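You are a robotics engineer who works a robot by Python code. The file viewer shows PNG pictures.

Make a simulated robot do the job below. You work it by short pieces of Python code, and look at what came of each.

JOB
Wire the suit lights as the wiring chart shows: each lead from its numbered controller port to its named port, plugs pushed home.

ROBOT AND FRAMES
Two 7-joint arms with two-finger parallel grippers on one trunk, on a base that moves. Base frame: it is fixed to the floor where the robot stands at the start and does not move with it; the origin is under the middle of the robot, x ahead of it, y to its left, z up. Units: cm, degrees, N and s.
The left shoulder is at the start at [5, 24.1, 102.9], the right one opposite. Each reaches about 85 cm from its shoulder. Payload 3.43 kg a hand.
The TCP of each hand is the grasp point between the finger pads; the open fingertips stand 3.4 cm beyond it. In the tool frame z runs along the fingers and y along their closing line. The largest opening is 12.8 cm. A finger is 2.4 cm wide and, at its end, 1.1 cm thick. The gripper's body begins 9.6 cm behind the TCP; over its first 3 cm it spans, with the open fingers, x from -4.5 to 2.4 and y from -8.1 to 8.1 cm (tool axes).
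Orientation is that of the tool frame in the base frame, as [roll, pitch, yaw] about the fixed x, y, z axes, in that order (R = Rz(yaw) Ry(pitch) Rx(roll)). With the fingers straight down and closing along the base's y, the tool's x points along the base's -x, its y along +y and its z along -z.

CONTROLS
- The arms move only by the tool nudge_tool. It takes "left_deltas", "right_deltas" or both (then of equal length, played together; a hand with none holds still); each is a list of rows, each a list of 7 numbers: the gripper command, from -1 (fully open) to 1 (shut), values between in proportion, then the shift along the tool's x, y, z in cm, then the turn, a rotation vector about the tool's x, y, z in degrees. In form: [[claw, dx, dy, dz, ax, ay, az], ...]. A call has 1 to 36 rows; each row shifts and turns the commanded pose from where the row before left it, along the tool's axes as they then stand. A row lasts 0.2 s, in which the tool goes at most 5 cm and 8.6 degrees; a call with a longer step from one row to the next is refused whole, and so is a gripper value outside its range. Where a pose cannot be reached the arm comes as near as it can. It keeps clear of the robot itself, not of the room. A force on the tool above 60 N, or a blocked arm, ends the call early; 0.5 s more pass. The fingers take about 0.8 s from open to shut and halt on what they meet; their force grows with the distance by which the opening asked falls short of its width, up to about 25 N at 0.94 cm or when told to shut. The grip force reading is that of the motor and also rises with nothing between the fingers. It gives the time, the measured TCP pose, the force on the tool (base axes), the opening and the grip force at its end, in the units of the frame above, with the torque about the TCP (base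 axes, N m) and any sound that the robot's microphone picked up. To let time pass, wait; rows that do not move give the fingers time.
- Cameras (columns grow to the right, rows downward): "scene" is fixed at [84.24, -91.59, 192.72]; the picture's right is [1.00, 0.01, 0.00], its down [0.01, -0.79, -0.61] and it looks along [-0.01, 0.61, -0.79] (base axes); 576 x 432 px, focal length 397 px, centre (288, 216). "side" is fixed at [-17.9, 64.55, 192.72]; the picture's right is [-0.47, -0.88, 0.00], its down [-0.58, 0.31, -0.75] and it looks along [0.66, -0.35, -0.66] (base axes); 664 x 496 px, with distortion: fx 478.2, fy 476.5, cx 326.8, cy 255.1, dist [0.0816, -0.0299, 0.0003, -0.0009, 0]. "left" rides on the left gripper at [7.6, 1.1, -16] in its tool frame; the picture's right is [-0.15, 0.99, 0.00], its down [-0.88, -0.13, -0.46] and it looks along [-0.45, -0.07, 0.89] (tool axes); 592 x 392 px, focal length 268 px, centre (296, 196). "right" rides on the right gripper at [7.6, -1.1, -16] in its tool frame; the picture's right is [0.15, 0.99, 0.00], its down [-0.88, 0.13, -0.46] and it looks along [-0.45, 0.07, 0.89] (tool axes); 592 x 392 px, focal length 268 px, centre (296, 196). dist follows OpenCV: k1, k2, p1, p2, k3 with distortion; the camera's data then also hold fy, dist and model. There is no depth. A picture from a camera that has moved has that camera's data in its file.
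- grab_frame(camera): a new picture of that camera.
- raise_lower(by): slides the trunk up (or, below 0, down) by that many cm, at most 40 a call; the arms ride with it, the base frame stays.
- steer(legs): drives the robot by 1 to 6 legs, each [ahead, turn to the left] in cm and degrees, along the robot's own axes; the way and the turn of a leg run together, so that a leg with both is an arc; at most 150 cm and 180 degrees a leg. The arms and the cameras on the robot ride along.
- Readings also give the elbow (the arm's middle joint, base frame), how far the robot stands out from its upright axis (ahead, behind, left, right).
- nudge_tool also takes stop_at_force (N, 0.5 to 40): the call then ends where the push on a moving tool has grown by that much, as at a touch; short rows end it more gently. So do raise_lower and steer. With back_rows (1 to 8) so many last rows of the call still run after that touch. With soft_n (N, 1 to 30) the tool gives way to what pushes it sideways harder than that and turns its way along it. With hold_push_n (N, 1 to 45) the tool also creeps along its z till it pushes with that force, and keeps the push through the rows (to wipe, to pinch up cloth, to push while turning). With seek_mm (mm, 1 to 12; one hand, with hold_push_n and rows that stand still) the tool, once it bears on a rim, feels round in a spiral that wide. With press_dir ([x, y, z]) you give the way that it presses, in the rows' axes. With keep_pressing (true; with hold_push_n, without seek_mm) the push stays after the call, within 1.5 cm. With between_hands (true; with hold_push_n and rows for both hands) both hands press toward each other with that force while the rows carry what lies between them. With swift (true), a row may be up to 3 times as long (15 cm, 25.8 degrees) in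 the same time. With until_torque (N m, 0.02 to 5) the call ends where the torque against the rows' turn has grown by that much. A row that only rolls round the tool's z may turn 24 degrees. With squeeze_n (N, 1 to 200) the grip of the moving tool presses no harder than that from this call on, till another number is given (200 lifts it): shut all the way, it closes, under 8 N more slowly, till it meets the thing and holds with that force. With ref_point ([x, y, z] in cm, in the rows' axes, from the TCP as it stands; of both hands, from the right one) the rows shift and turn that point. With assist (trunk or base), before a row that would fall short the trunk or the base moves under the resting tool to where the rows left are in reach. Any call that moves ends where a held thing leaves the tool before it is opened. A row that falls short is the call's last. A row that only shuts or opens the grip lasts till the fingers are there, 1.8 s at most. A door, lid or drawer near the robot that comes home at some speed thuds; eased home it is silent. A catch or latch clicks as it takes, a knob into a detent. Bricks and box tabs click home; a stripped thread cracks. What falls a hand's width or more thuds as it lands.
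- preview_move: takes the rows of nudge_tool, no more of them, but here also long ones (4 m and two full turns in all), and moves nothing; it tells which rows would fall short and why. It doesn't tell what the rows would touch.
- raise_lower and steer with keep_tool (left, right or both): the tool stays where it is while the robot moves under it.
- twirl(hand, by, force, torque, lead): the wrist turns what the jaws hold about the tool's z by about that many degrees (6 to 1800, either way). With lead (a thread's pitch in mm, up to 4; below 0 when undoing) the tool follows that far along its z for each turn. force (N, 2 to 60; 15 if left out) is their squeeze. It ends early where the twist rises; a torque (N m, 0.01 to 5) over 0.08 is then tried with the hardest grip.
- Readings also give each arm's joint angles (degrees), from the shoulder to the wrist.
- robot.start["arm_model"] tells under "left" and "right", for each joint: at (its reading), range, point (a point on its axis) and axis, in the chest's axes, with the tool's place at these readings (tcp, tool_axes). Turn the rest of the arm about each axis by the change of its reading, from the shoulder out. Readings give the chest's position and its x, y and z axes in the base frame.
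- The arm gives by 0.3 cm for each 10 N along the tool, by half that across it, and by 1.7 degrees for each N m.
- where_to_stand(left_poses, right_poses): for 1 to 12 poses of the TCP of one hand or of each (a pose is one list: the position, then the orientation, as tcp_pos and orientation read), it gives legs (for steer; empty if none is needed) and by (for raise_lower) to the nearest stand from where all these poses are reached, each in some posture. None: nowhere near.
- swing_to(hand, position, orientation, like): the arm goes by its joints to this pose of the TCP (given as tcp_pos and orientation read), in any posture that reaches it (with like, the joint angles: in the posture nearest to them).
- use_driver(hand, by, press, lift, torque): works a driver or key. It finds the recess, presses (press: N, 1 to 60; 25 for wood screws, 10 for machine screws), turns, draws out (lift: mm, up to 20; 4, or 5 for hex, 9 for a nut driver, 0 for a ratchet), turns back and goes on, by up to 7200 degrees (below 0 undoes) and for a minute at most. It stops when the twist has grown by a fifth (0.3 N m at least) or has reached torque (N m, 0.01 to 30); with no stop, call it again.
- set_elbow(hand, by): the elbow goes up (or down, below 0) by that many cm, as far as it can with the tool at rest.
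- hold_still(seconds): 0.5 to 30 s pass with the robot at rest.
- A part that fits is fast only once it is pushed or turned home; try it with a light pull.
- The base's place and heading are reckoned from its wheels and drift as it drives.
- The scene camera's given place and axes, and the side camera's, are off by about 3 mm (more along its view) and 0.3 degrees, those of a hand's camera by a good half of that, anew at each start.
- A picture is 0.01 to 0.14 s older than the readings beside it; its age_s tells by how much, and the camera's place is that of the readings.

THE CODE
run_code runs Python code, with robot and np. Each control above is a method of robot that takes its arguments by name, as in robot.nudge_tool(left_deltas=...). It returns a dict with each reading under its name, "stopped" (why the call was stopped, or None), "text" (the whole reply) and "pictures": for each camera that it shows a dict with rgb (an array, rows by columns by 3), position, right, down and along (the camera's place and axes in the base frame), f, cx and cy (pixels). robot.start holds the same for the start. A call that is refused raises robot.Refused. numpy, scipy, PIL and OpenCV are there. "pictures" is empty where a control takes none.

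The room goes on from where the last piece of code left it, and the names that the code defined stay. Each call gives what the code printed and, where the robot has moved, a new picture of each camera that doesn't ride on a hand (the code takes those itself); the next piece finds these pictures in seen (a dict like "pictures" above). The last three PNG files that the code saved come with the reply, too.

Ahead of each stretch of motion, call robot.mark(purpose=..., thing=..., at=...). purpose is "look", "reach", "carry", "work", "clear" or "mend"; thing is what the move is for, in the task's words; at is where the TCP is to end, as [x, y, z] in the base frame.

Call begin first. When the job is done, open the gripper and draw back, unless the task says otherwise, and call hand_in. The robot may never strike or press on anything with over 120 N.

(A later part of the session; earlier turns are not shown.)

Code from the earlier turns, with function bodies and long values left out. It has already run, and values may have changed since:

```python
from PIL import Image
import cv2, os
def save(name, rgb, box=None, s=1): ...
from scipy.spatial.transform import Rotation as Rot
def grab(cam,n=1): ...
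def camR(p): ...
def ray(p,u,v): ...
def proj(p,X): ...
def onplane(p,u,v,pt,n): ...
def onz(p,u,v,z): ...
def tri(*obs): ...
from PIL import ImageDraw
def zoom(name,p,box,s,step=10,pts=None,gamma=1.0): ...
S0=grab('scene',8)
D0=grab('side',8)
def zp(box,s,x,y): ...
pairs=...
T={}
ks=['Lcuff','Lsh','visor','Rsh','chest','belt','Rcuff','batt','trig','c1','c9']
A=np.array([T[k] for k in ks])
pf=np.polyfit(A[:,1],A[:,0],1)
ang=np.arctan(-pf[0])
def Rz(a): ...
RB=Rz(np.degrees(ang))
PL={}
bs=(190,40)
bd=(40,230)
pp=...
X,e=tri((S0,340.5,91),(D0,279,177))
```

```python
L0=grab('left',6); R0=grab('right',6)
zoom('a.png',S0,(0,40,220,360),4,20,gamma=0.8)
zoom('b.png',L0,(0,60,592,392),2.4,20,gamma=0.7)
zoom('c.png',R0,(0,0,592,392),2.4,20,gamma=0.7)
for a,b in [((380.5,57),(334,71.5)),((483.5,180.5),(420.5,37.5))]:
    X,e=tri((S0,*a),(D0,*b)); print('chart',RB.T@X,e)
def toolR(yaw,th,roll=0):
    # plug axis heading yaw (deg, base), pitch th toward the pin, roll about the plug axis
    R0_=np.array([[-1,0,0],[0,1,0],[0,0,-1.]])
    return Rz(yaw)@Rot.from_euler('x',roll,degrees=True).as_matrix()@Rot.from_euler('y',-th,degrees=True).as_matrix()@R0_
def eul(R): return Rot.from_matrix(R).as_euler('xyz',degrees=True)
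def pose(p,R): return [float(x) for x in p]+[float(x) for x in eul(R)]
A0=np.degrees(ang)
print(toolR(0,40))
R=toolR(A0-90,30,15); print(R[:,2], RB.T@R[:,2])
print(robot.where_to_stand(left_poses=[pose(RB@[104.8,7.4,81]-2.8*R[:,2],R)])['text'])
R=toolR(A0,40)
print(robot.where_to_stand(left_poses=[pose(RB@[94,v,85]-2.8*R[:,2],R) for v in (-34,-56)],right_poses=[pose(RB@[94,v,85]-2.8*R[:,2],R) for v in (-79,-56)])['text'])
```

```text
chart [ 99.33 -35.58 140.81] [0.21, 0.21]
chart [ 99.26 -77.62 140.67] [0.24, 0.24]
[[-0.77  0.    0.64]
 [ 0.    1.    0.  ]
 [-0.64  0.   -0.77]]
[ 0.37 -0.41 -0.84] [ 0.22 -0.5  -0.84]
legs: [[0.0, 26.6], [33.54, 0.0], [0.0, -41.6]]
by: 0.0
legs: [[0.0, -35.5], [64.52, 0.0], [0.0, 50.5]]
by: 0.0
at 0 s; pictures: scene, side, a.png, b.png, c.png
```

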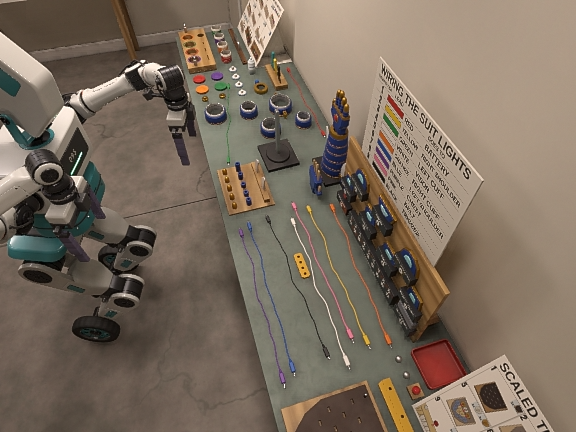

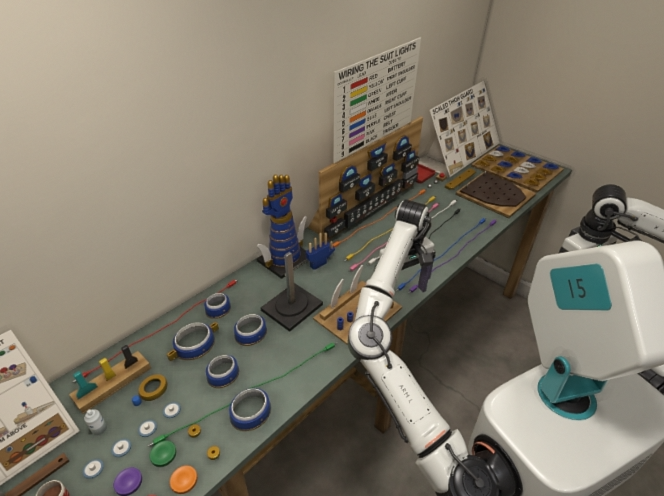

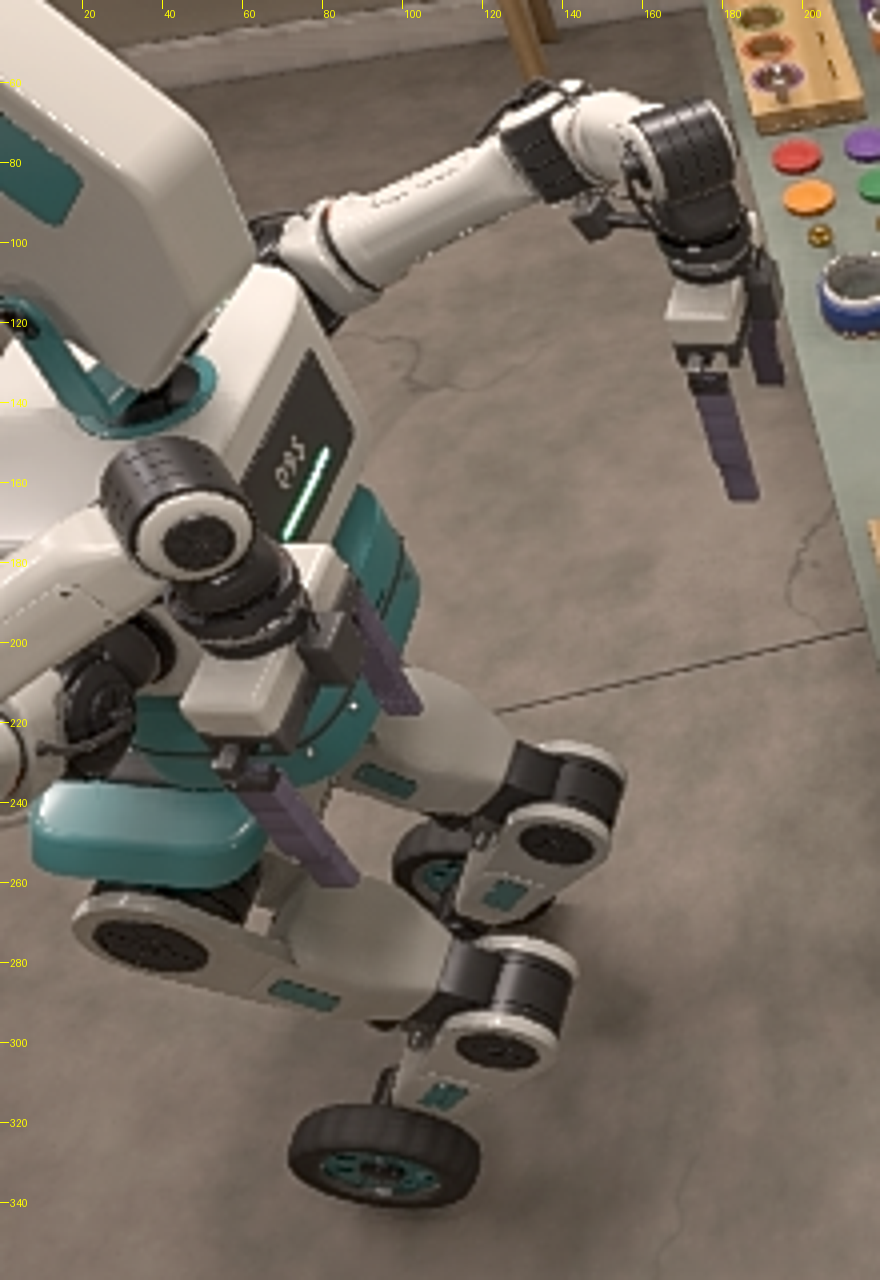

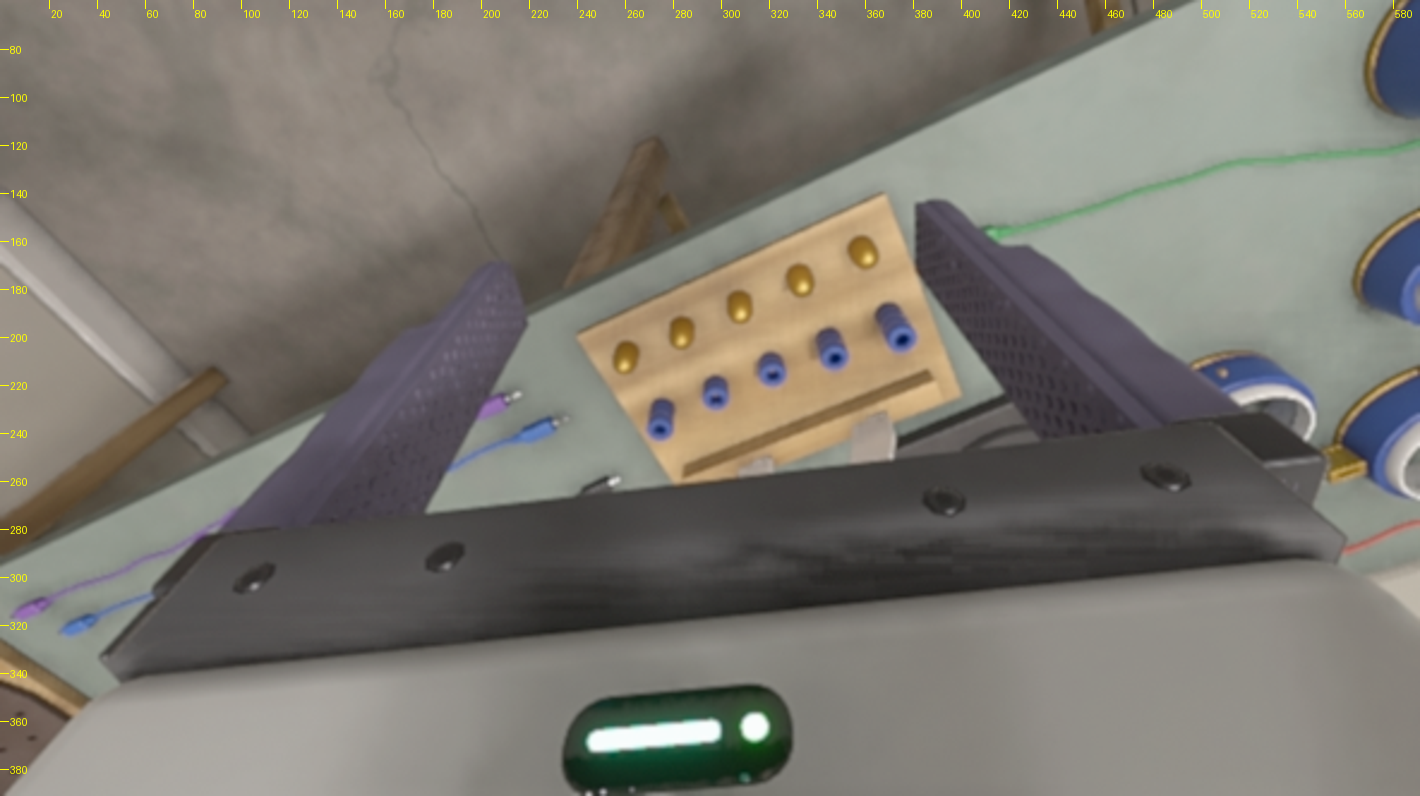

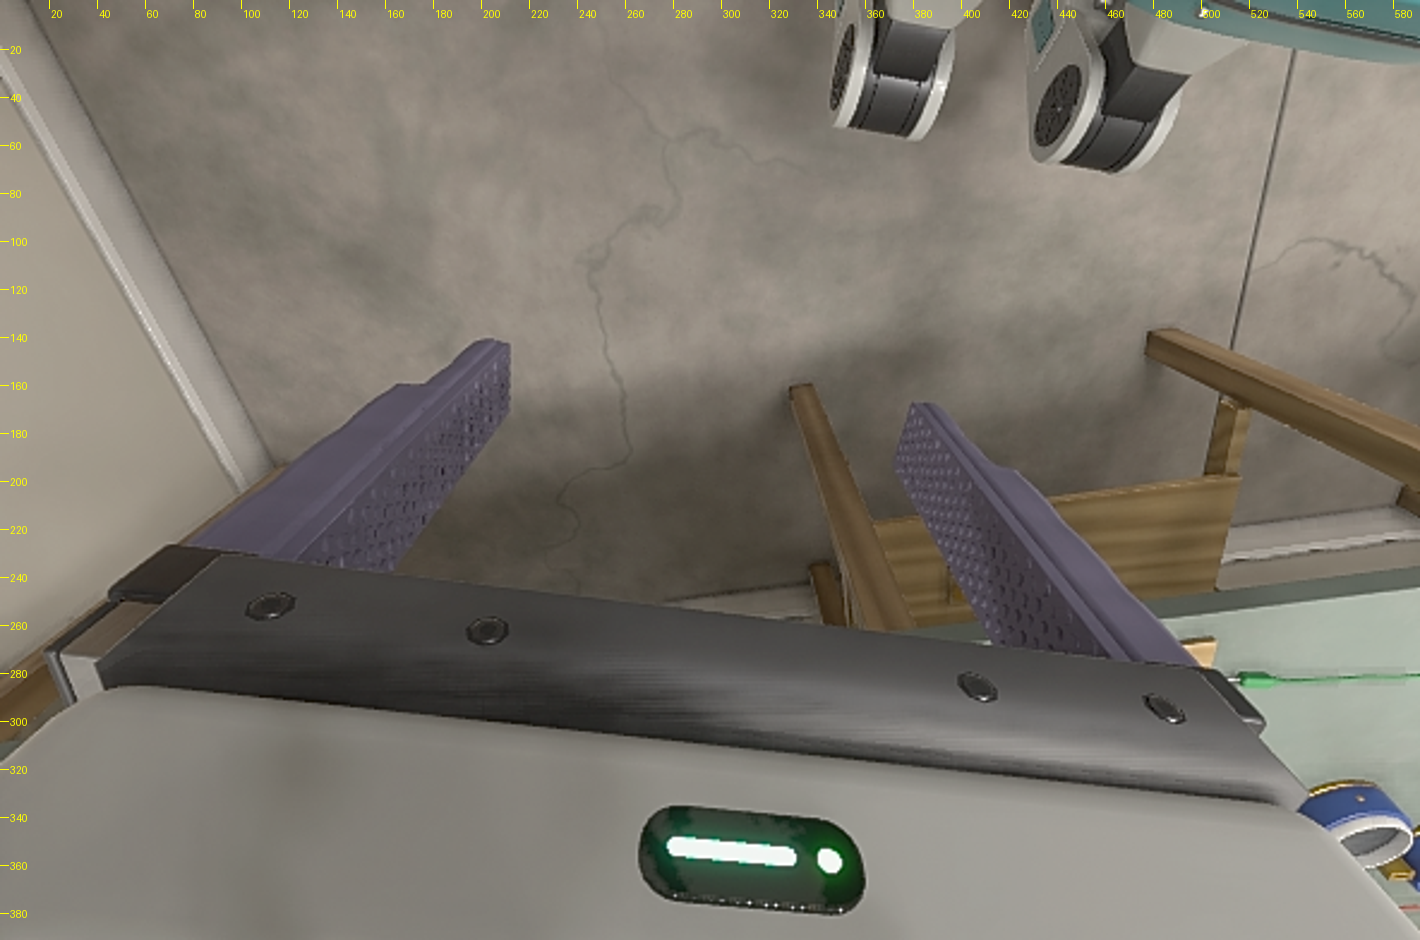

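```python
st=robot.start
def getR(o): return Rot.from_euler('xyz',o,degrees=True).as_matrix()
def totool(p,pos,R):
    q=dict(p); q['position']=R.T@(np.array(p['position'])-pos)
    for k in ('right','down','along'): q[k]=R.T@np.array(p[k])
    return q
Lt=totool(L0,np.array(st['left_tcp_pos']),getR(st['left_orientation']))
Rt=totool(R0,np.array(st['right_tcp_pos']),getR(st['right_orientation']))
print({k:Lt[k] for k in ('position','right','down','along')}); print({k:Rt[k] for k in ('position','right','down','along')})
for nm,p,uv,y in [('R -y near',Rt,(212,142.5),-6.4),('R -y far',Rt,(212,171),-6.4),('R +y near',Rt,(379,167.5),6.4),('R +y far',Rt,(372.5,194),6.4),('L +y near',Lt,(381,144),6.4),('L +y far',Lt,(381,172),6.4),('L -y near',Lt,(212,169),-6.4),('L -y far',Lt,(219,194),-6.4),('R base far',Rt,(163,237),-6.4),('R base near',Rt,(123,233),-6.4)]:
    print(nm,onplane(p,*uv,[0,y,0],[0,1,0]))
for nm,uv in [('tip outer',(202,140.5)),('o2',(177,159)),('o3',(166,159.5)),('o4',(150,172)),('o5',(80,227)),('rail',(91,231)),('rail2',(40,277)),('railR',(497,279)),('railR2',(543,326))]:
    print(nm,onplane(Rt,*uv,[1.2 if nm[0]!='r' else 2.4,0,0],[1,0,0]))
print('legs',RB.T@onz(L0,272,118,0),RB.T@onz(R0,333,160,0),RB.T@onz(R0,481,138,0),RB.T@onz(L0,92,214,0), RB.T@onz(R0,342,235,0), RB.T@onz(D0,206,417,0))
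print('knee',tri((S0,143.5,284),(R0,372,52)),tri((S0,155.5,235),(R0,460,67)))
print('chest front',onplane(S0,88,147,[0,-12,0],[0,1,0]),onplane(S0,88,147,[0,12,0],[0,1,0]),onplane(S0,104,185,[0,10,0],[0,1,0]))
print('wheel',onz(S0,95,332,10),onz(S0,119,332,10))
print('cam',onplane(S0,148,95,[0,8,0],[0,1,0]))
zoom('a.png',D0,(380,190,470,300),10,10,gamma=0.7,pts=proj(D0,[st['left_tcp_pos'],L0['position']]))
zoom('b.png',S0,(130,50,210,170),9,10,gamma=0.7,pts=proj(S0,[st['left_tcp_pos'],L0['position']]))
zoom('c.png',D0,(100,300,560,496),3,20,gamma=0.5)
```

```text
{'position': array([  7.47,   1.12, -16.05]), 'right': array([-0.15,  0.99, -0.  ]), 'down': array([-0.88, -0.13, -0.46]), 'along': array([-0.45, -0.07,  0.89])}
{'position': array([  7.69,  -1.3 , -15.98]), 'right': array([0.15, 0.99, 0.  ]), 'down': array([-0.88,  0.13, -0.45]), 'along': array([-0.45,  0.07,  0.89])}
R -y near [ 1.64 -6.4   2.55]
R -y far [-0.55 -6.4   2.59]
R +y near [1.02 6.4  4.18]
R +y far [-1.2   6.4   3.82]
L +y near [1.13 6.4  2.89]
L +y far [-1.09  6.4   2.94]
L -y near [ 0.96 -6.4   3.31]
L -y far [-1.14 -6.4   3.13]
R base far [-0.6  -6.4  -5.63]
R base near [ 1.55 -6.4  -8.36]
tip outer [ 1.2  -7.56  4.04]
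o2 [ 1.2  -7.75 -0.27]
o3 [ 1.2  -8.28 -0.58]
o4 [ 1.2  -8.27 -2.59]
o5 [ 1.2  -8.23 -7.87]
rail [ 2.4  -6.55 -9.49]
rail2 [  2.4   -6.48 -11.33]
railR [ 2.4   6.04 -9.5 ]
railR2 [  2.4    6.13 -11.2 ]
legs [ 59.15 -25.69   0.  ] [ 58.36 -27.73   0.  ] [59.22 41.34  0.  ] [  60.1  -133.82    0.  ] [103.13 -27.43   0.  ] [119.09  22.65   0.  ]
knee (array([ 19.54, -10.29,  37.32]), [1.35, 1.35]) (array([18.98, 17.07, 35.44]), [1.11, 1.11])
chest front [ 29.77 -12.   119.82] [13.35 12.   97.84] [13.13 10.   80.35]
wheel [ -8.07 -20.28  10.  ] [  3.33 -20.17  10.  ]
cam [ 42.06   8.   122.14]
at 0 s; pictures: a.png, b.png, c.png
```

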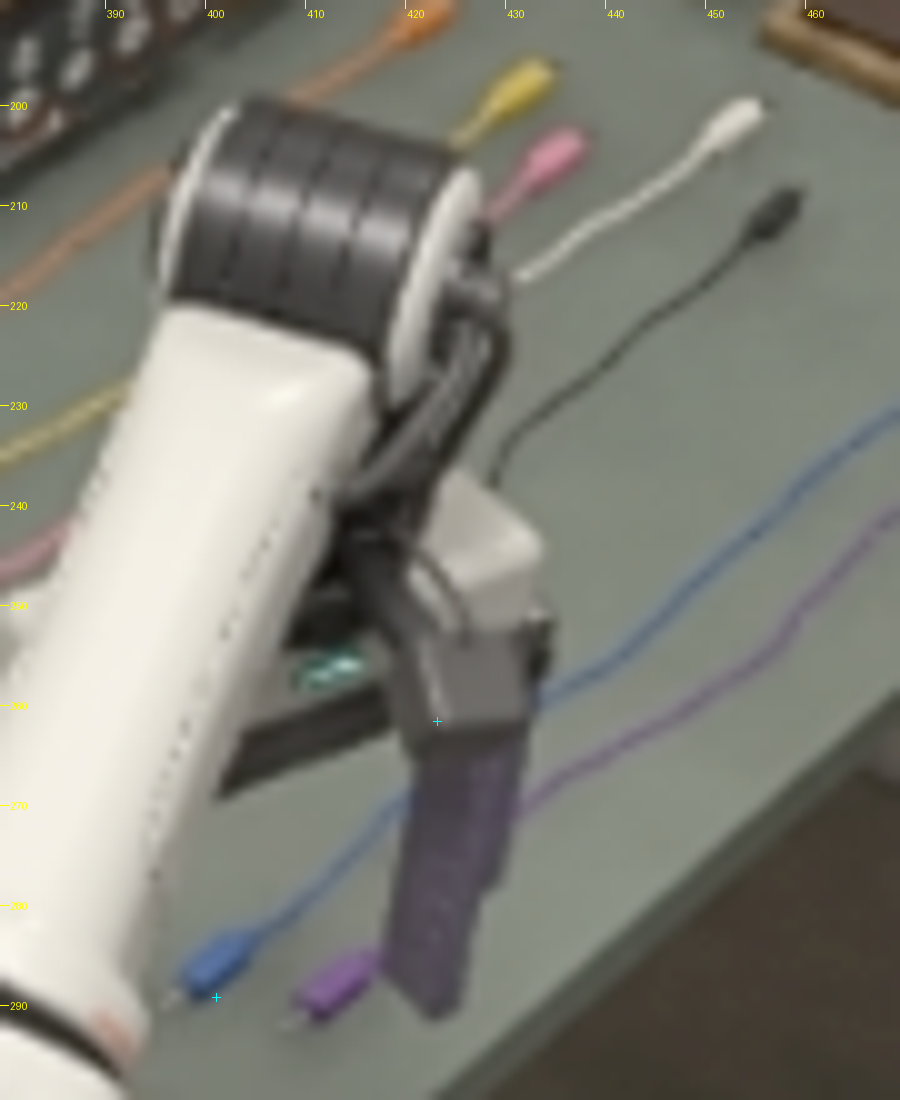

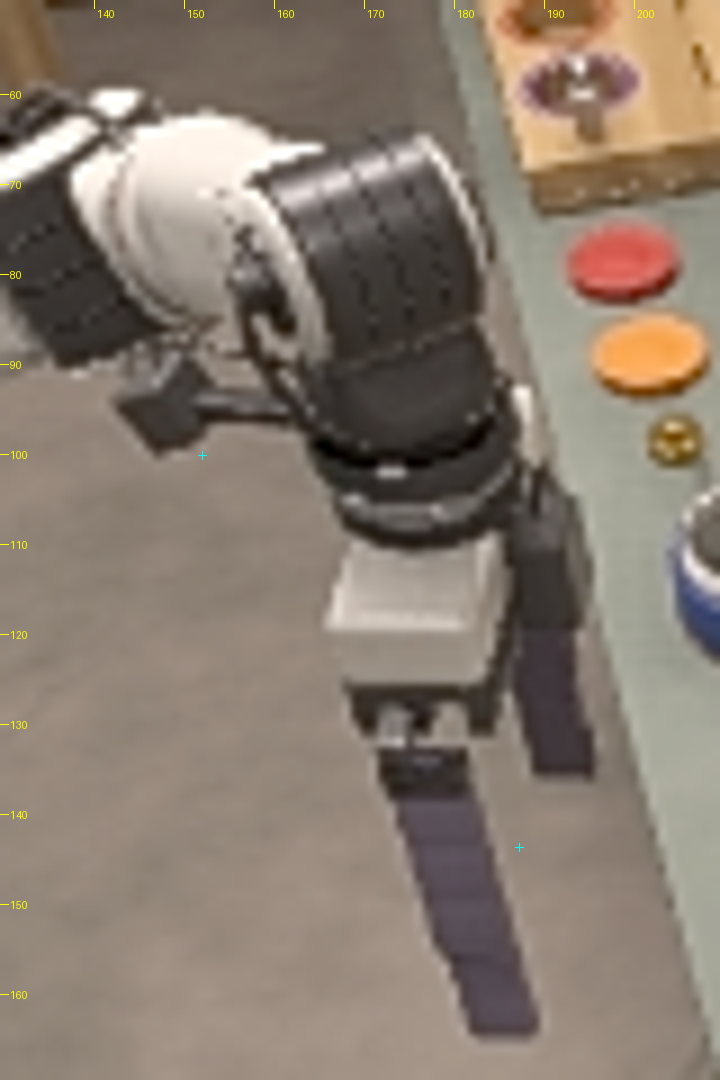

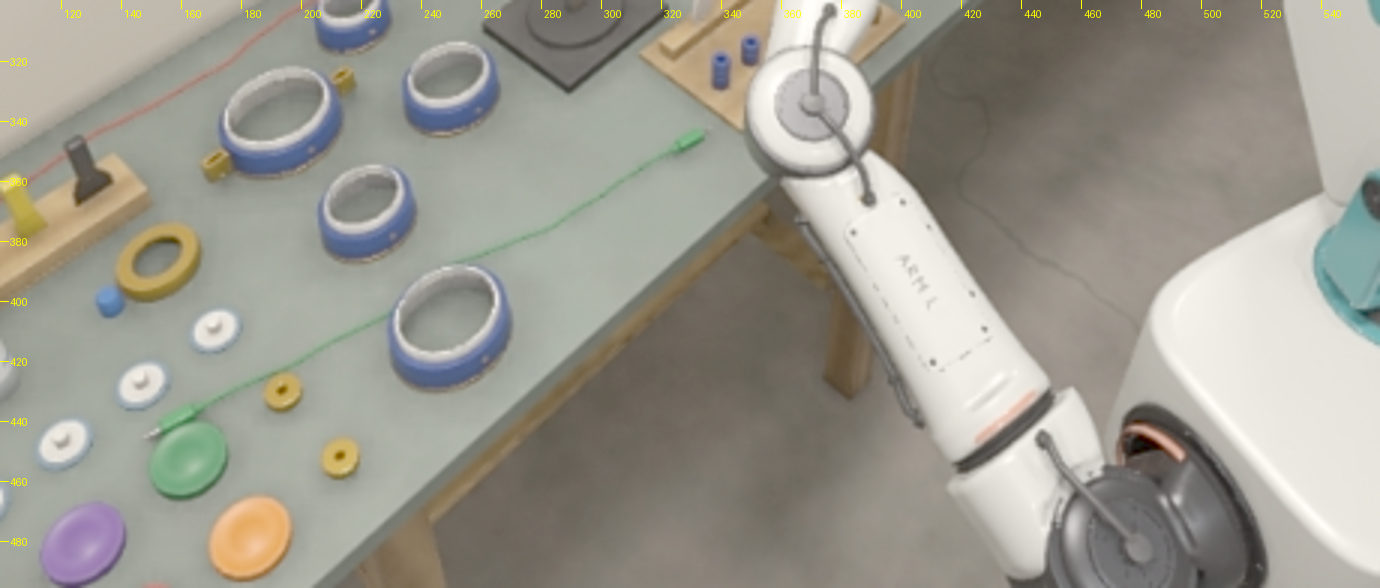

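```python
from scipy.optimize import least_squares
AM=st['arm_model']
def rotm(ax,deg):
    a=np.radians(deg); K=np.array([[0,-ax[2],ax[1]],[ax[2],0,-ax[0]],[-ax[1],ax[0],0]])
    return np.eye(3)+np.sin(a)*K+(1-np.cos(a))*K@K
for h in AM:
    AM[h]['ax']=[np.array(a)/np.linalg.norm(a) for a in AM[h]['axis']]
    AM[h]['pt']=np.array(AM[h]['point']); AM[h]['rg']=np.array(AM[h]['range'])
def fk(h,q,full=False):
    m=AM[h]; R=np.eye(3); t=np.zeros(3); pts=[];axs=[]
    for i in range(7):
        pts.append(R@m['pt'][i]+t); axs.append(R@m['ax'][i])
        Ri=rotm(m['ax'][i],q[i]-m['at'][i]); ti=m['pt'][i]-Ri@m['pt'][i]
        t=R@ti+t; R=R@Ri
    p=R@np.array(m['tcp'])+t; Rr=R@np.array(m['tool_axes']).T
    return (p,Rr,np.array(pts),np.array(axs)) if full else (p,Rr)
def ik(h,p,R,q0,iters=60,cent=0.0):
    q=np.array(q0,float); rg=AM[h]['rg']; mid=rg.mean(1); half=(rg[:,1]-rg[:,0])/2
    for it in range(iters):
        pp,RR,pts,axs=fk(h,q,True)
        e=np.r_[(p-pp)/30,Rot.from_matrix(R@RR.T).as_rotvec()]
        J=np.vstack([np.cross(axs,pp-pts).T/30,axs.T])
        Ji=J.T@np.linalg.inv(J@J.T+1e-3*np.eye(6))
        dq=Ji@e
        if cent and it<iters-8:
            x=(q-mid)/half; dq+=(np.eye(7)-Ji@J)@(-cent*np.sign(x)*np.abs(x)**5)
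        n=np.abs(dq).max()
        if n>0.3: dq*=0.3/n
        q=np.clip(q+np.degrees(dq),rg[:,0],rg[:,1])
        if not cent and np.linalg.norm(e)<1e-4: break
    pp,RR=fk(h,q); err=np.linalg.norm(p-pp)+0.3*np.degrees(Rot.from_matrix(R@RR.T).magnitude())
    return q,err,np.min(np.minimum(q-rg[:,0],rg[:,1]-q))
rng=np.random.default_rng(0)
def ikall(h,p,R,n=10):
    out=[]; rg=AM[h]['rg']
    for i in range(n):
        q0=AM[h]['at'] if i==0 else rng.uniform(rg[:,0]*0.8,rg[:,1]*0.8)
        q,e,m=ik(h,p,R,q0,50,0.6)
        if e<0.3: out.append((m,q))
    out.sort(key=lambda a:-a[0]); return out
def tochest(stand,p,R):  # bench-frame pose -> chest axes; stand=(u,v,heading,chest z)
    Rs=Rz(stand[2]); return Rs.T@(np.array(p)-[stand[0],stand[1],stand[3]]),Rs.T@R
for nm,a,b in [('orR',(383.8,333.5),(390.6,346.7)),('orL',(334,212),(329.5,202.5)),('yeR',(363.3,334.5),(369.4,347.5)),('yeL',(310,213),(306.3,203.5)),('piR',(347,328),(353,341.5)),('piL',(295.3,210),(291.5,201.3)),('whR',(343.3,354.5),(349.2,368)),('whL',(294.2,225),(290.8,216)),('bkR',(322.8,345),(328.5,357.7)),('bkL',(269.3,223),(265.6,214)),('blR',(289.3,360),(294,374)),('blL',(250.2,231),(247.3,221)),('puR',(279.8,370),(284,385.5)),('puL',(242,237.5),(239.2,227.5)),('grR',(227.8,155),(228,163.7)),('reR',(320,128.5),(324,135.7))]:
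    pa,pb=RB.T@onz(S0,*a,81),RB.T@onz(S0,*b,81); d=pb-pa; print(nm,pa,pb,round(np.degrees(np.arctan2(d[1],d[0])),1))
for nm,a,b in [('grR',(324,349),(335.5,343)),('reR',(226.5,286),(236,280))]:
    pa,pb=RB.T@onz(D0,*a,81),RB.T@onz(D0,*b,81); d=pb-pa; print(nm,pa,pb,round(np.degrees(np.arctan2(d[1],d[0])),1))
print('skirting',RB.T@onz(R0,540,221,0),RB.T@onz(R0,590,216,0),RB.T@onz(R0,540,229,8),RB.T@onz(R0,590,224,8))
print('bench back in side',RB.T@onz(D0,60,374,80.3),RB.T@onz(D0,160,316,80.3),RB.T@onz(D0,250,262,80.3))
```

```text
orR [ 91.36 -79.87  81.  ] [ 91.49 -83.96  81.  ] -88.1
orL [ 94.15 -33.66  81.  ] [ 94.22 -29.03  81.  ] 89.2
yeR [ 85.57 -78.36  81.  ] [ 85.66 -82.36  81.  ] -88.7
yeL [ 85.78 -31.5   81.  ] [ 85.96 -26.92  81.  ] 87.7
piR [ 81.83 -75.13  81.  ] [ 81.91 -79.36  81.  ] -88.9
piL [ 81.19 -28.61  81.  ] [ 81.13 -24.3   81.  ] 90.7
whR [ 77.85 -81.96  81.  ] [ 77.99 -85.88  81.  ] -88.0
whL [ 78.72 -34.88  81.  ] [ 78.81 -30.73  81.  ] 88.9
bkR [ 73.32 -77.71  81.  ] [ 73.57 -81.55  81.  ] -86.2
bkL [ 70.65 -31.42  81.  ] [ 70.49 -27.15  81.  ] 92.2
blR [ 62.96 -78.86  81.  ] [ 63.04 -82.83  81.  ] -88.8
blL [ 63.4  -32.76  81.  ] [ 63.49 -28.24  81.  ] 88.9
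puR [ 59.66 -80.66  81.  ] [ 59.56 -84.86  81.  ] -91.3
puL [ 60.06 -34.57  81.  ] [ 60.11 -30.15  81.  ] 89.3
grR [64.03  6.69 81.  ] [63.05  1.79 81.  ] -101.3
reR [105.29  10.84  81.  ] [105.29   5.97  81.  ] -90.1
grR [63.57  5.42 81.  ] [62.67  1.53 81.  ] -103.0
reR [104.67   9.23  81.  ] [104.69   5.32  81.  ] -89.6
skirting [112.03  79.5    0.  ] [113.21 105.27   0.  ] [110.71  73.05   8.  ] [111.78  97.53   8.  ]
bench back in side [110.17  60.5   80.3 ] [109.35  30.92  80.3 ] [109.05  -4.07  80.3 ]
at 0 s; pictures: none, as the robot has not moved
```

```python
def grasp_pose(c,yaw,th,roll=0,d=2.9):
    R=toolR(yaw,th,roll); return np.array(c,float)-d*R[:,2],R
tests={'puL':([60,-32.5,81],90),'bkL':([70.6,-30,81],90),'yeL':([85.7,-30,81],90),'puR':([60,-82,81],-90),'bkR':([73,-79,81],-90),'yeR':([85.6,-80,81],-90),
'c1':([94,-42.4,85],0),'c9':([94,-70.5,85],0),'trig':([94,-33.8,85],0),'batt':([94,-79,85],0),'Lsh':([94,-41,101],0),'Rsh':([94,-71.5,101],0),'vis':([94,-56.4,103],0)}
for stand in [(28,-56.4,0,103),(28,-56.4,0,113),(33,-56.4,0,113)]:
    print(stand)
    for k,(c,y) in tests.items():
        s=k
        for h in ('left','right'):
            o=ikall(h,*tochest(stand,*grasp_pose(c,y,42)),5)
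            s+=f'  {h[0]}: '+(f'{o[0][0]:.0f} {np.round(o[0][1]).astype(int)}' if o else 'none')
        print(s)
```

```text
(28, -56.4, 0, 103)
puL  l: 18 [ 121   16 -124  123  -73   97    3]  r: 11 [ 100    1 -103  104  -96   35 -161]
bkL  l: 14 [ 116   20 -125  104  -83  101  -17]  r: 18 [ 71  -5 -71  78  76 -65 -14]
yeL  l: 11 [ 102    9 -119   59  -95  104  -46]  r: none
puR  l: 10 [  99   -2 -102  101  -96   36 -162]  r: none
bkR  l: 25 [ 76   2 -76  80  85 -60 -18]  r: 11 [ 114   12 -125   94  100 -101  161]
yeR  l: 4 [ 86 -19 -84  23 -64  63 123]  r: 8 [  99    6 -113   56   81 -107  135]
c1  l: 43 [ 101   32 -102   94 -121   66 -109]  r: 4 [ 90 -19 -86  46  49 -76  69]
c9  l: 4 [  98  -19 -101   46 -115   69 -107]  r: 30 [ 72  29 -62  94  40 -85  54]
trig  l: 44 [  98   45  -98   97 -120   63 -119]  r: none
batt  l: none  r: 44 [  98   45  -98   97 -120   63 -119]
Lsh  l: 40 [ 116   31  -96   85 -103   75 -123]  r: none
Rsh  l: none  r: 34 [109  31 -86  85  71 -81  55]
vis  l: 29 [113   6 -87  66  72 -83  61]  r: 29 [113   6 -87  66  72 -83  61]
(28, -56.4, 0, 113)
puL  l: 19 [ 102   15 -127  118  -88   96   10]  r: 26 [ 56   3 -81 100  56 -59   1]
bkL  l: 16 [  99   19 -125  100  -95   99  -12]  r: none
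yeL  l: 16 [  88    8 -115   54 -105   99  -43]  r: none
puR  l: 14 [  98   -9 -120   96 -110   19 -148]  r: 18 [ 102   18 -128  120  -90   97    9]
bkR  l: 24 [ 63   1 -76  75  77 -56 -25]  r: none
yeR  l: none  r: 15 [  87    3 -115   50 -104  100  -43]
c1  l: 30 [  89   31 -104   92 -134   60 -102]  r: 3 [ 76 -20 -84  43  34 -70  70]
c9  l: 3 [ 76 -20 -83  42  34 -70  70]  r: none
trig  l: 47 [ 62  42 -66  95  38 -68  53]  r: none
batt  l: none  r: 47 [ 63  42 -67  95  38 -68  53]
Lsh  l: 46 [ 107   34  -99   93 -114   69 -115]  r: none
Rsh  l: 0 [ 98 -23 -85  39  56 -77  64]  r: none
vis  l: 32 [102   9 -89  76  62 -80  70]  r: 31 [ 110    8 -101   76 -108   72 -107]
(33, -56.4, 0, 113)
puL  l: 17 [ 102   12 -128  127  -86   94   20]  r: 24 [ 49   1 -81 107  47 -65   7]
bkL  l: 17 [ 101   20 -126  110  -93   98   -2]  r: 21 [ 61  -2 -81  84  66 -55  -9]
yeL  l: 16 [  93   14 -120   72 -100   99  -31]  r: 7 [ 74 -16 -86  36 -75  52 130]
puR  l: 22 [ 55  -1 -85 104  49 -61  11]  r: 15 [ 102   16 -129  129  -89   95   19]
bkR  l: 26 [ 60   3 -78  87  69 -56 -14]  r: 17 [ 100   13 -125  101  -90   98   -5]
yeR  l: 15 [ 75  -8 -90  47 -73  49 133]  r: 15 [  93    9 -119   69  -98  100  -30]
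c1  l: 34 [ 59  33 -66 105  29 -81  63]  r: 8 [ 74 -15 -85  61  31 -80  78]
c9  l: 8 [ 75 -15 -86  60  33 -79  79]  r: 27 [ 43  24 -45 105  18 -88  47]
trig  l: 36 [ 65  49 -74 108  37 -69  62]  r: none
batt  l: none  r: 36 [ 60  48 -67 108  36 -72  59]
Lsh  l: 38 [ 108   39  -99  106 -115   73 -108]  r: 6 [101 -17 -89  57  59 -83  76]
Rsh  l: 6 [100 -17 -87  58  57 -84  76]  r: 34 [ 98  39 -86 106  60 -81  68]
vis  l: 34 [ 114   11 -102   89 -108   75  -98]  r: 34 [ 114   11 -102   89 -108   75  -98]
at 0 s; pictures: none, as the robot has not moved
```

```python
from scipy.interpolate import PchipInterpolator, CubicSpline
from scipy.spatial.transform import Slerp
ST={k:v for k,v in st.items() if k not in('pictures','arm_model')}
def upd(r):
    for k,v in r.items():
        if k not in('pictures',): ST[k]=v
    return r
def cur(h): return np.array(ST[h+'_tcp_pos'],float),getR(ST[h+'_orientation'])
def gw(w): return float(np.clip(1-2*w/12.8,-1,1))
def dense(wps,ref=np.zeros(3),N=400):
    P=np.array([p+R@ref for p,R in wps]); Rs=Rot.from_matrix([R for p,R in wps])
    dl=[max(np.linalg.norm(P[i+1]-P[i])/4,np.degrees((Rs[i].inv()*Rs[i+1]).magnitude())/8,1e-3) for i in range(len(P)-1)]
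    s=np.r_[0,np.cumsum(dl)]; t=np.linspace(0,s[-1],N)
    Pd=PchipInterpolator(s,P@RB)(t)@RB.T if len(P)>2 else P[0]+np.outer(t/s[-1],P[1]-P[0])
    Rd=Slerp(s,Rs)(t); Pd=Pd-Rd.apply(ref)
    return Pd,Rd
def path(wps,vmax=4.0,wmax=8.0,n=None,ref=np.array([0,0,3.]),ease=True):
    Pd,Rd=dense(wps,ref)
    c=np.maximum(np.linalg.norm(np.diff(Pd,axis=0),axis=1)/vmax,np.degrees((Rd[:-1].inv()*Rd[1:]).magnitude())/wmax)+1e-9
    c=np.r_[0,np.cumsum(c)]
    def prof(n):
        w=np.ones(n)
        if ease and n>=5: w[0]=w[-1]=0.4; w[1]=w[-2]=0.8
        elif ease and n>=3: w[0]=w[-1]=0.6
        return w
    m=1
    while prof(m).sum()<c[-1]: m+=1
    n=max(m,n or 0); w=prof(n); tt=np.clip(np.cumsum(w)/w.sum()*c[-1],0,c[-1])
    Pn=np.stack([np.interp(tt,c,Pd[:,i]) for i in range(3)],1); Rn=Slerp(c,Rd)(tt).as_matrix()
    return list(zip(Pn,Rn))
def torows(start,ps,g):
    p,R=start; rows=[]
    gs=g if isinstance(g,(list,np.ndarray)) else [g]*len(ps)
    for (q,Q),gg in zip(ps,gs):
        rows.append([float(gg)]+[float(x) for x in R.T@(q-p)]+[float(x) for x in np.degrees(Rot.from_matrix(R.T@Q).as_rotvec())]); p,R=q,Q
    return rows
def simstand(stand,pr):
    p,R=tochest(stand,*pr); return p+np.array(ST['chest position']),R
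for stand in [(30,-56.4,0,103),(30,-56.4,0,112)]:
  for h,sg in (('left',1),('right',-1)):
    for u in (60,73,86):
        v=-56.4+sg*25
        w=[cur(h)]+[simstand(stand,grasp_pose(*a,40)) for a in [([u,v,92],90*sg),([u,v,81],90*sg),([u,v,90],90*sg),([80,-56.4+sg*15,92],0),([94,-56.4-sg*7,85],0)]]
        rows=torows(w[0],w[1:],0)
        r=robot.preview_move(**{h+'_deltas':rows}); print(stand,h,u,r['text'].replace('\n',' | '))
```

```text
(30, -56.4, 0, 103) left 60 every row is in reach
(30, -56.4, 0, 103) left 73 every row is in reach
(30, -56.4, 0, 103) left 86 every row is in reach
(30, -56.4, 0, 103) right 60 right hand would fall short: row 1, 2, 3, 4, 5 (row 1: joint 2, 6 at its end (1 is at the shoulder); short by 1.5 cm and 8.0 degrees; another posture of the arm reaches the last pose; with assist the robot looks for a place from which the rows are in reach)
(30, -56.4, 0, 103) right 73 right hand would fall short: row 1, 2, 3, 4, 5 (row 1: joint 2, 6 at its end (1 is at the shoulder); short by 3.4 cm and 17.0 degrees; another posture of the arm reaches the last pose; with assist the robot looks for a place from which the rows are in reach)
(30, -56.4, 0, 103) right 86 right hand would fall short: row 1, 2, 3, 4, 5 (row 1: joint 2, 6 at its end (1 is at the shoulder); short by 9.0 cm and 29.0 degrees; another posture of the arm reaches the last pose; with assist the robot looks for a place from which the rows are in reach)
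(30, -56.4, 0, 112) left 60 every row is in reach
(30, -56.4, 0, 112) left 73 every row is in reach
(30, -56.4, 0, 112) left 86 every row is in reach
(30, -56.4, 0, 112) right 60 right hand would fall short: row 1, 2, 3, 4, 5 (row 1: joint 1, 2 at its end (1 is at the shoulder); short by 2.6 cm and 10.0 degrees; another posture of the arm reaches the last pose; with assist the robot looks for a place from which the rows are in reach)
(30, -56.4, 0, 112) right 73 right hand would fall short: row 1, 2, 3, 4, 5 (row 1: joint 1, 2 at its end (1 is at the shoulder); short by 4.4 cm and 16.0 degrees; another posture of the arm reaches the last pose; with assist the robot looks for a place from which the rows are in reach)
(30, -56.4, 0, 112) right 86 right hand would fall short: row 1, 2, 3, 4, 5 (row 1: joint 1, 2 at its end (1 is at the shoulder); short by 9.9 cm and 28.0 degrees; another posture of the arm reaches the last pose; with assist the robot looks for a place from which the rows are in reach)
at 0 s; pictures: scene, side
```

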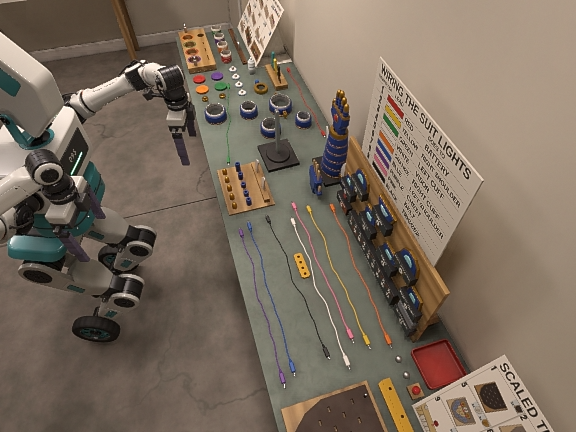

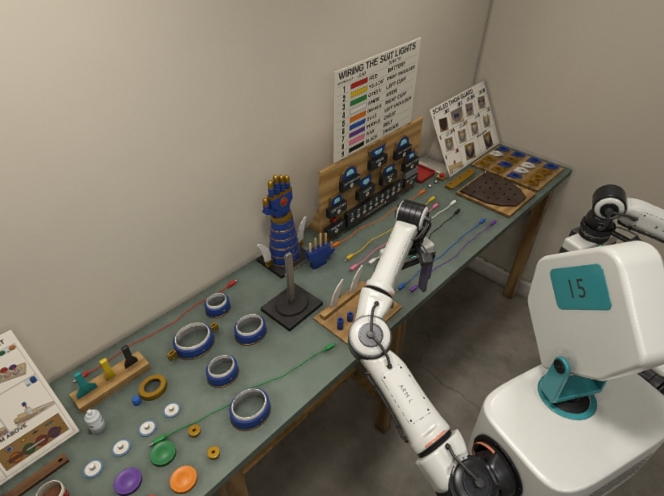

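```python
tg=RB@np.array([31,-56.4,0]); x,y,hd=ST['robot x, y, heading']
a=np.degrees(np.arctan2(tg[1]-y,tg[0]-x)); d=np.hypot(tg[0]-x,tg[1]-y)
robot.mark(purpose='reach',thing='the leads in front of the port board',at=[float(v) for v in RB@np.array([81.3,-50,104.5])])
r=upd(robot.steer(legs=[[0,float(a-hd)],[float(d),0],[0,float(A0-a)]]))
print(r['text'])
L1=grab('left',4); R1=grab('right',4); S1=grab('scene',4)
zoom('a.png',L1,(0,0,592,392),2.2,20); zoom('b.png',R1,(0,0,592,392),2.2,20)
```

```text
time_s: 8.3
left_tcp_pos: [92.92, -22.82, 104.53]
left_orientation: [179.9, 0.0, -162.7]
left_contact_force: [0.0, -0.5, 0.2]
left_moment: [0.01, 0.01, 0.01]
left_grip_width: 12.79
left_grasp_force: 0.0
left_joint angles: [112.4, 10.2, -77.0, 60.0, -78.0, 115.2, -124.9]
left_elbow: [70.17, -7.63, 114.98]
right_tcp_pos: [85.79, -64.66, 107.33]
right_orientation: [180.0, 0.0, -162.9]
right_contact_force: [-0.3, -0.7, 0.1]
right_moment: [-0.01, 0.0, 0.0]
right_grip_width: 12.81
right_grasp_force: 0.1
right_joint angles: [-4.4, 126.4, 39.8, 108.4, -43.4, 104.1, -140.6]
right_elbow: [68.59, -87.94, 122.26]
trunk travel left (down, up): [-20.0, 20.1]
robot x, y, heading: [46.5, -44.27, 17.1]
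stands out: [55.2, 28.0, 34.7, 55.8]
chest position: [46.75, -44.23, 102.86]
chest axes: [[0.9554, 0.2954, 0.0], [-0.2954, 0.9554, 0.0001], [0.0, -0.0001, 1.0]]
at 8 s; pictures: scene, side, a.png, b.png
```

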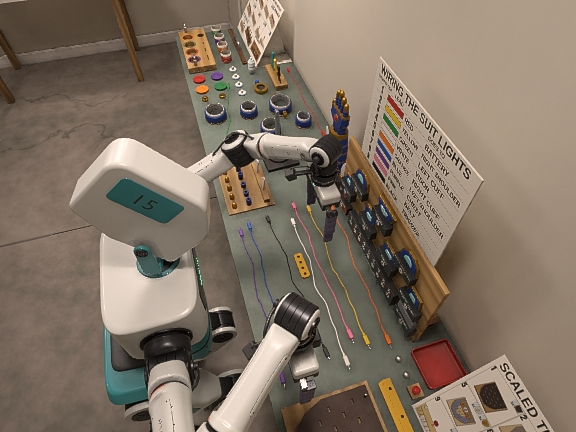

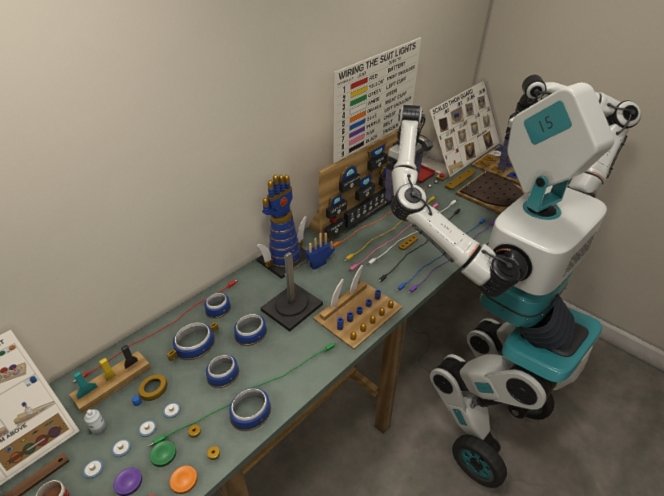

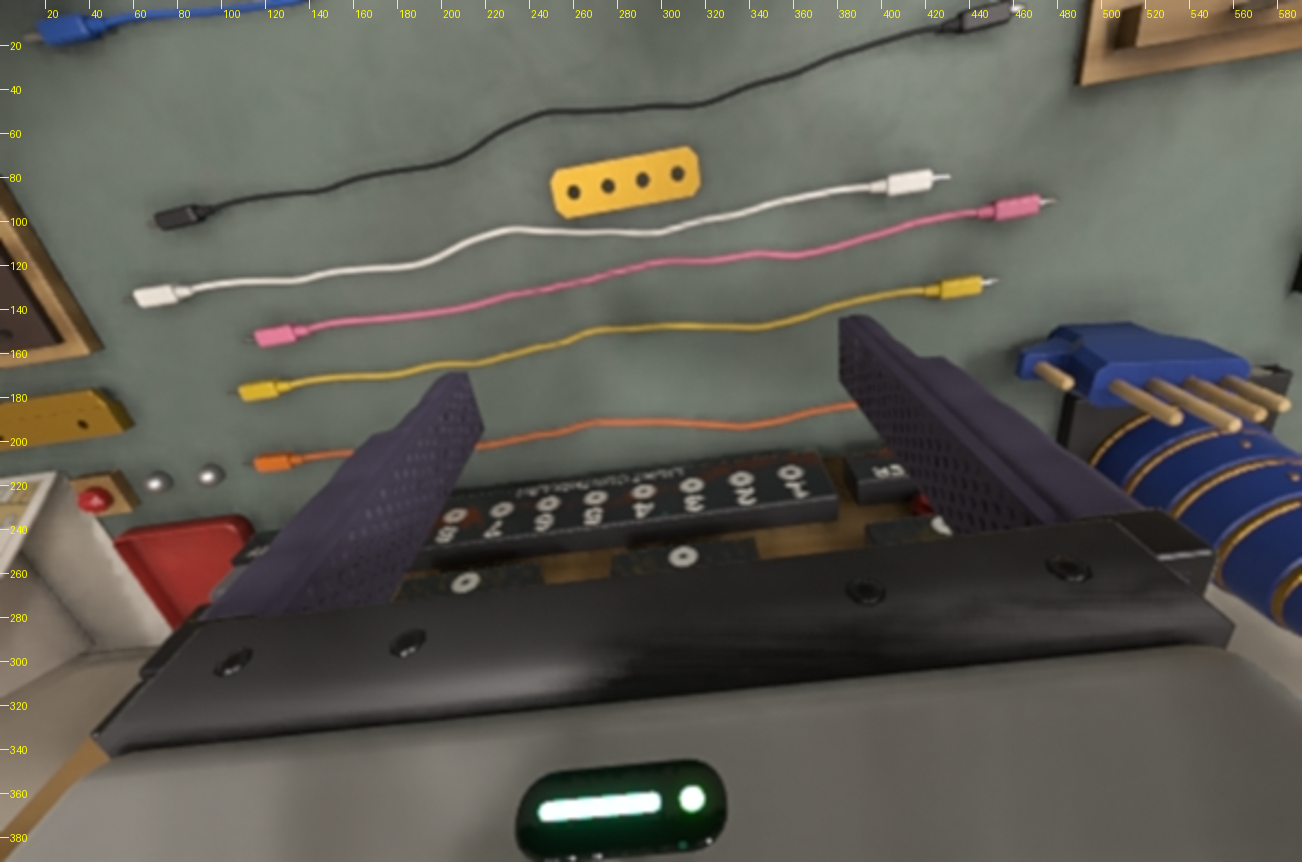

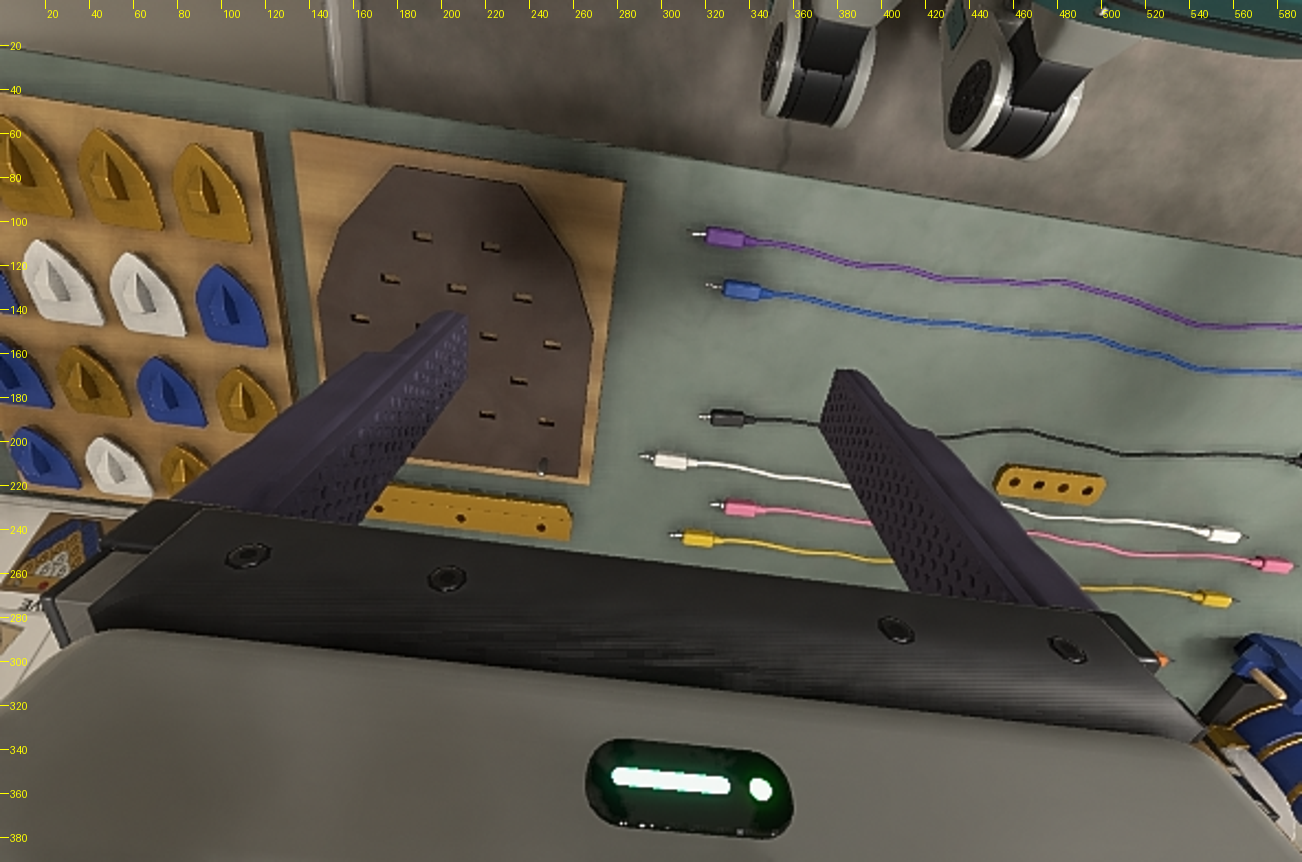

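```python
L1=grab('left',10); R1=grab('right',10)
zoom('a.png',L1,(385,0,490,145),9,10)
zoom('b.png',R1,(280,95,370,255),8,10)
zoom('c.png',L1,(180,195,400,275),6,10,gamma=0.7)
```

```text
at 8 s; pictures: a.png, b.png, c.png
```

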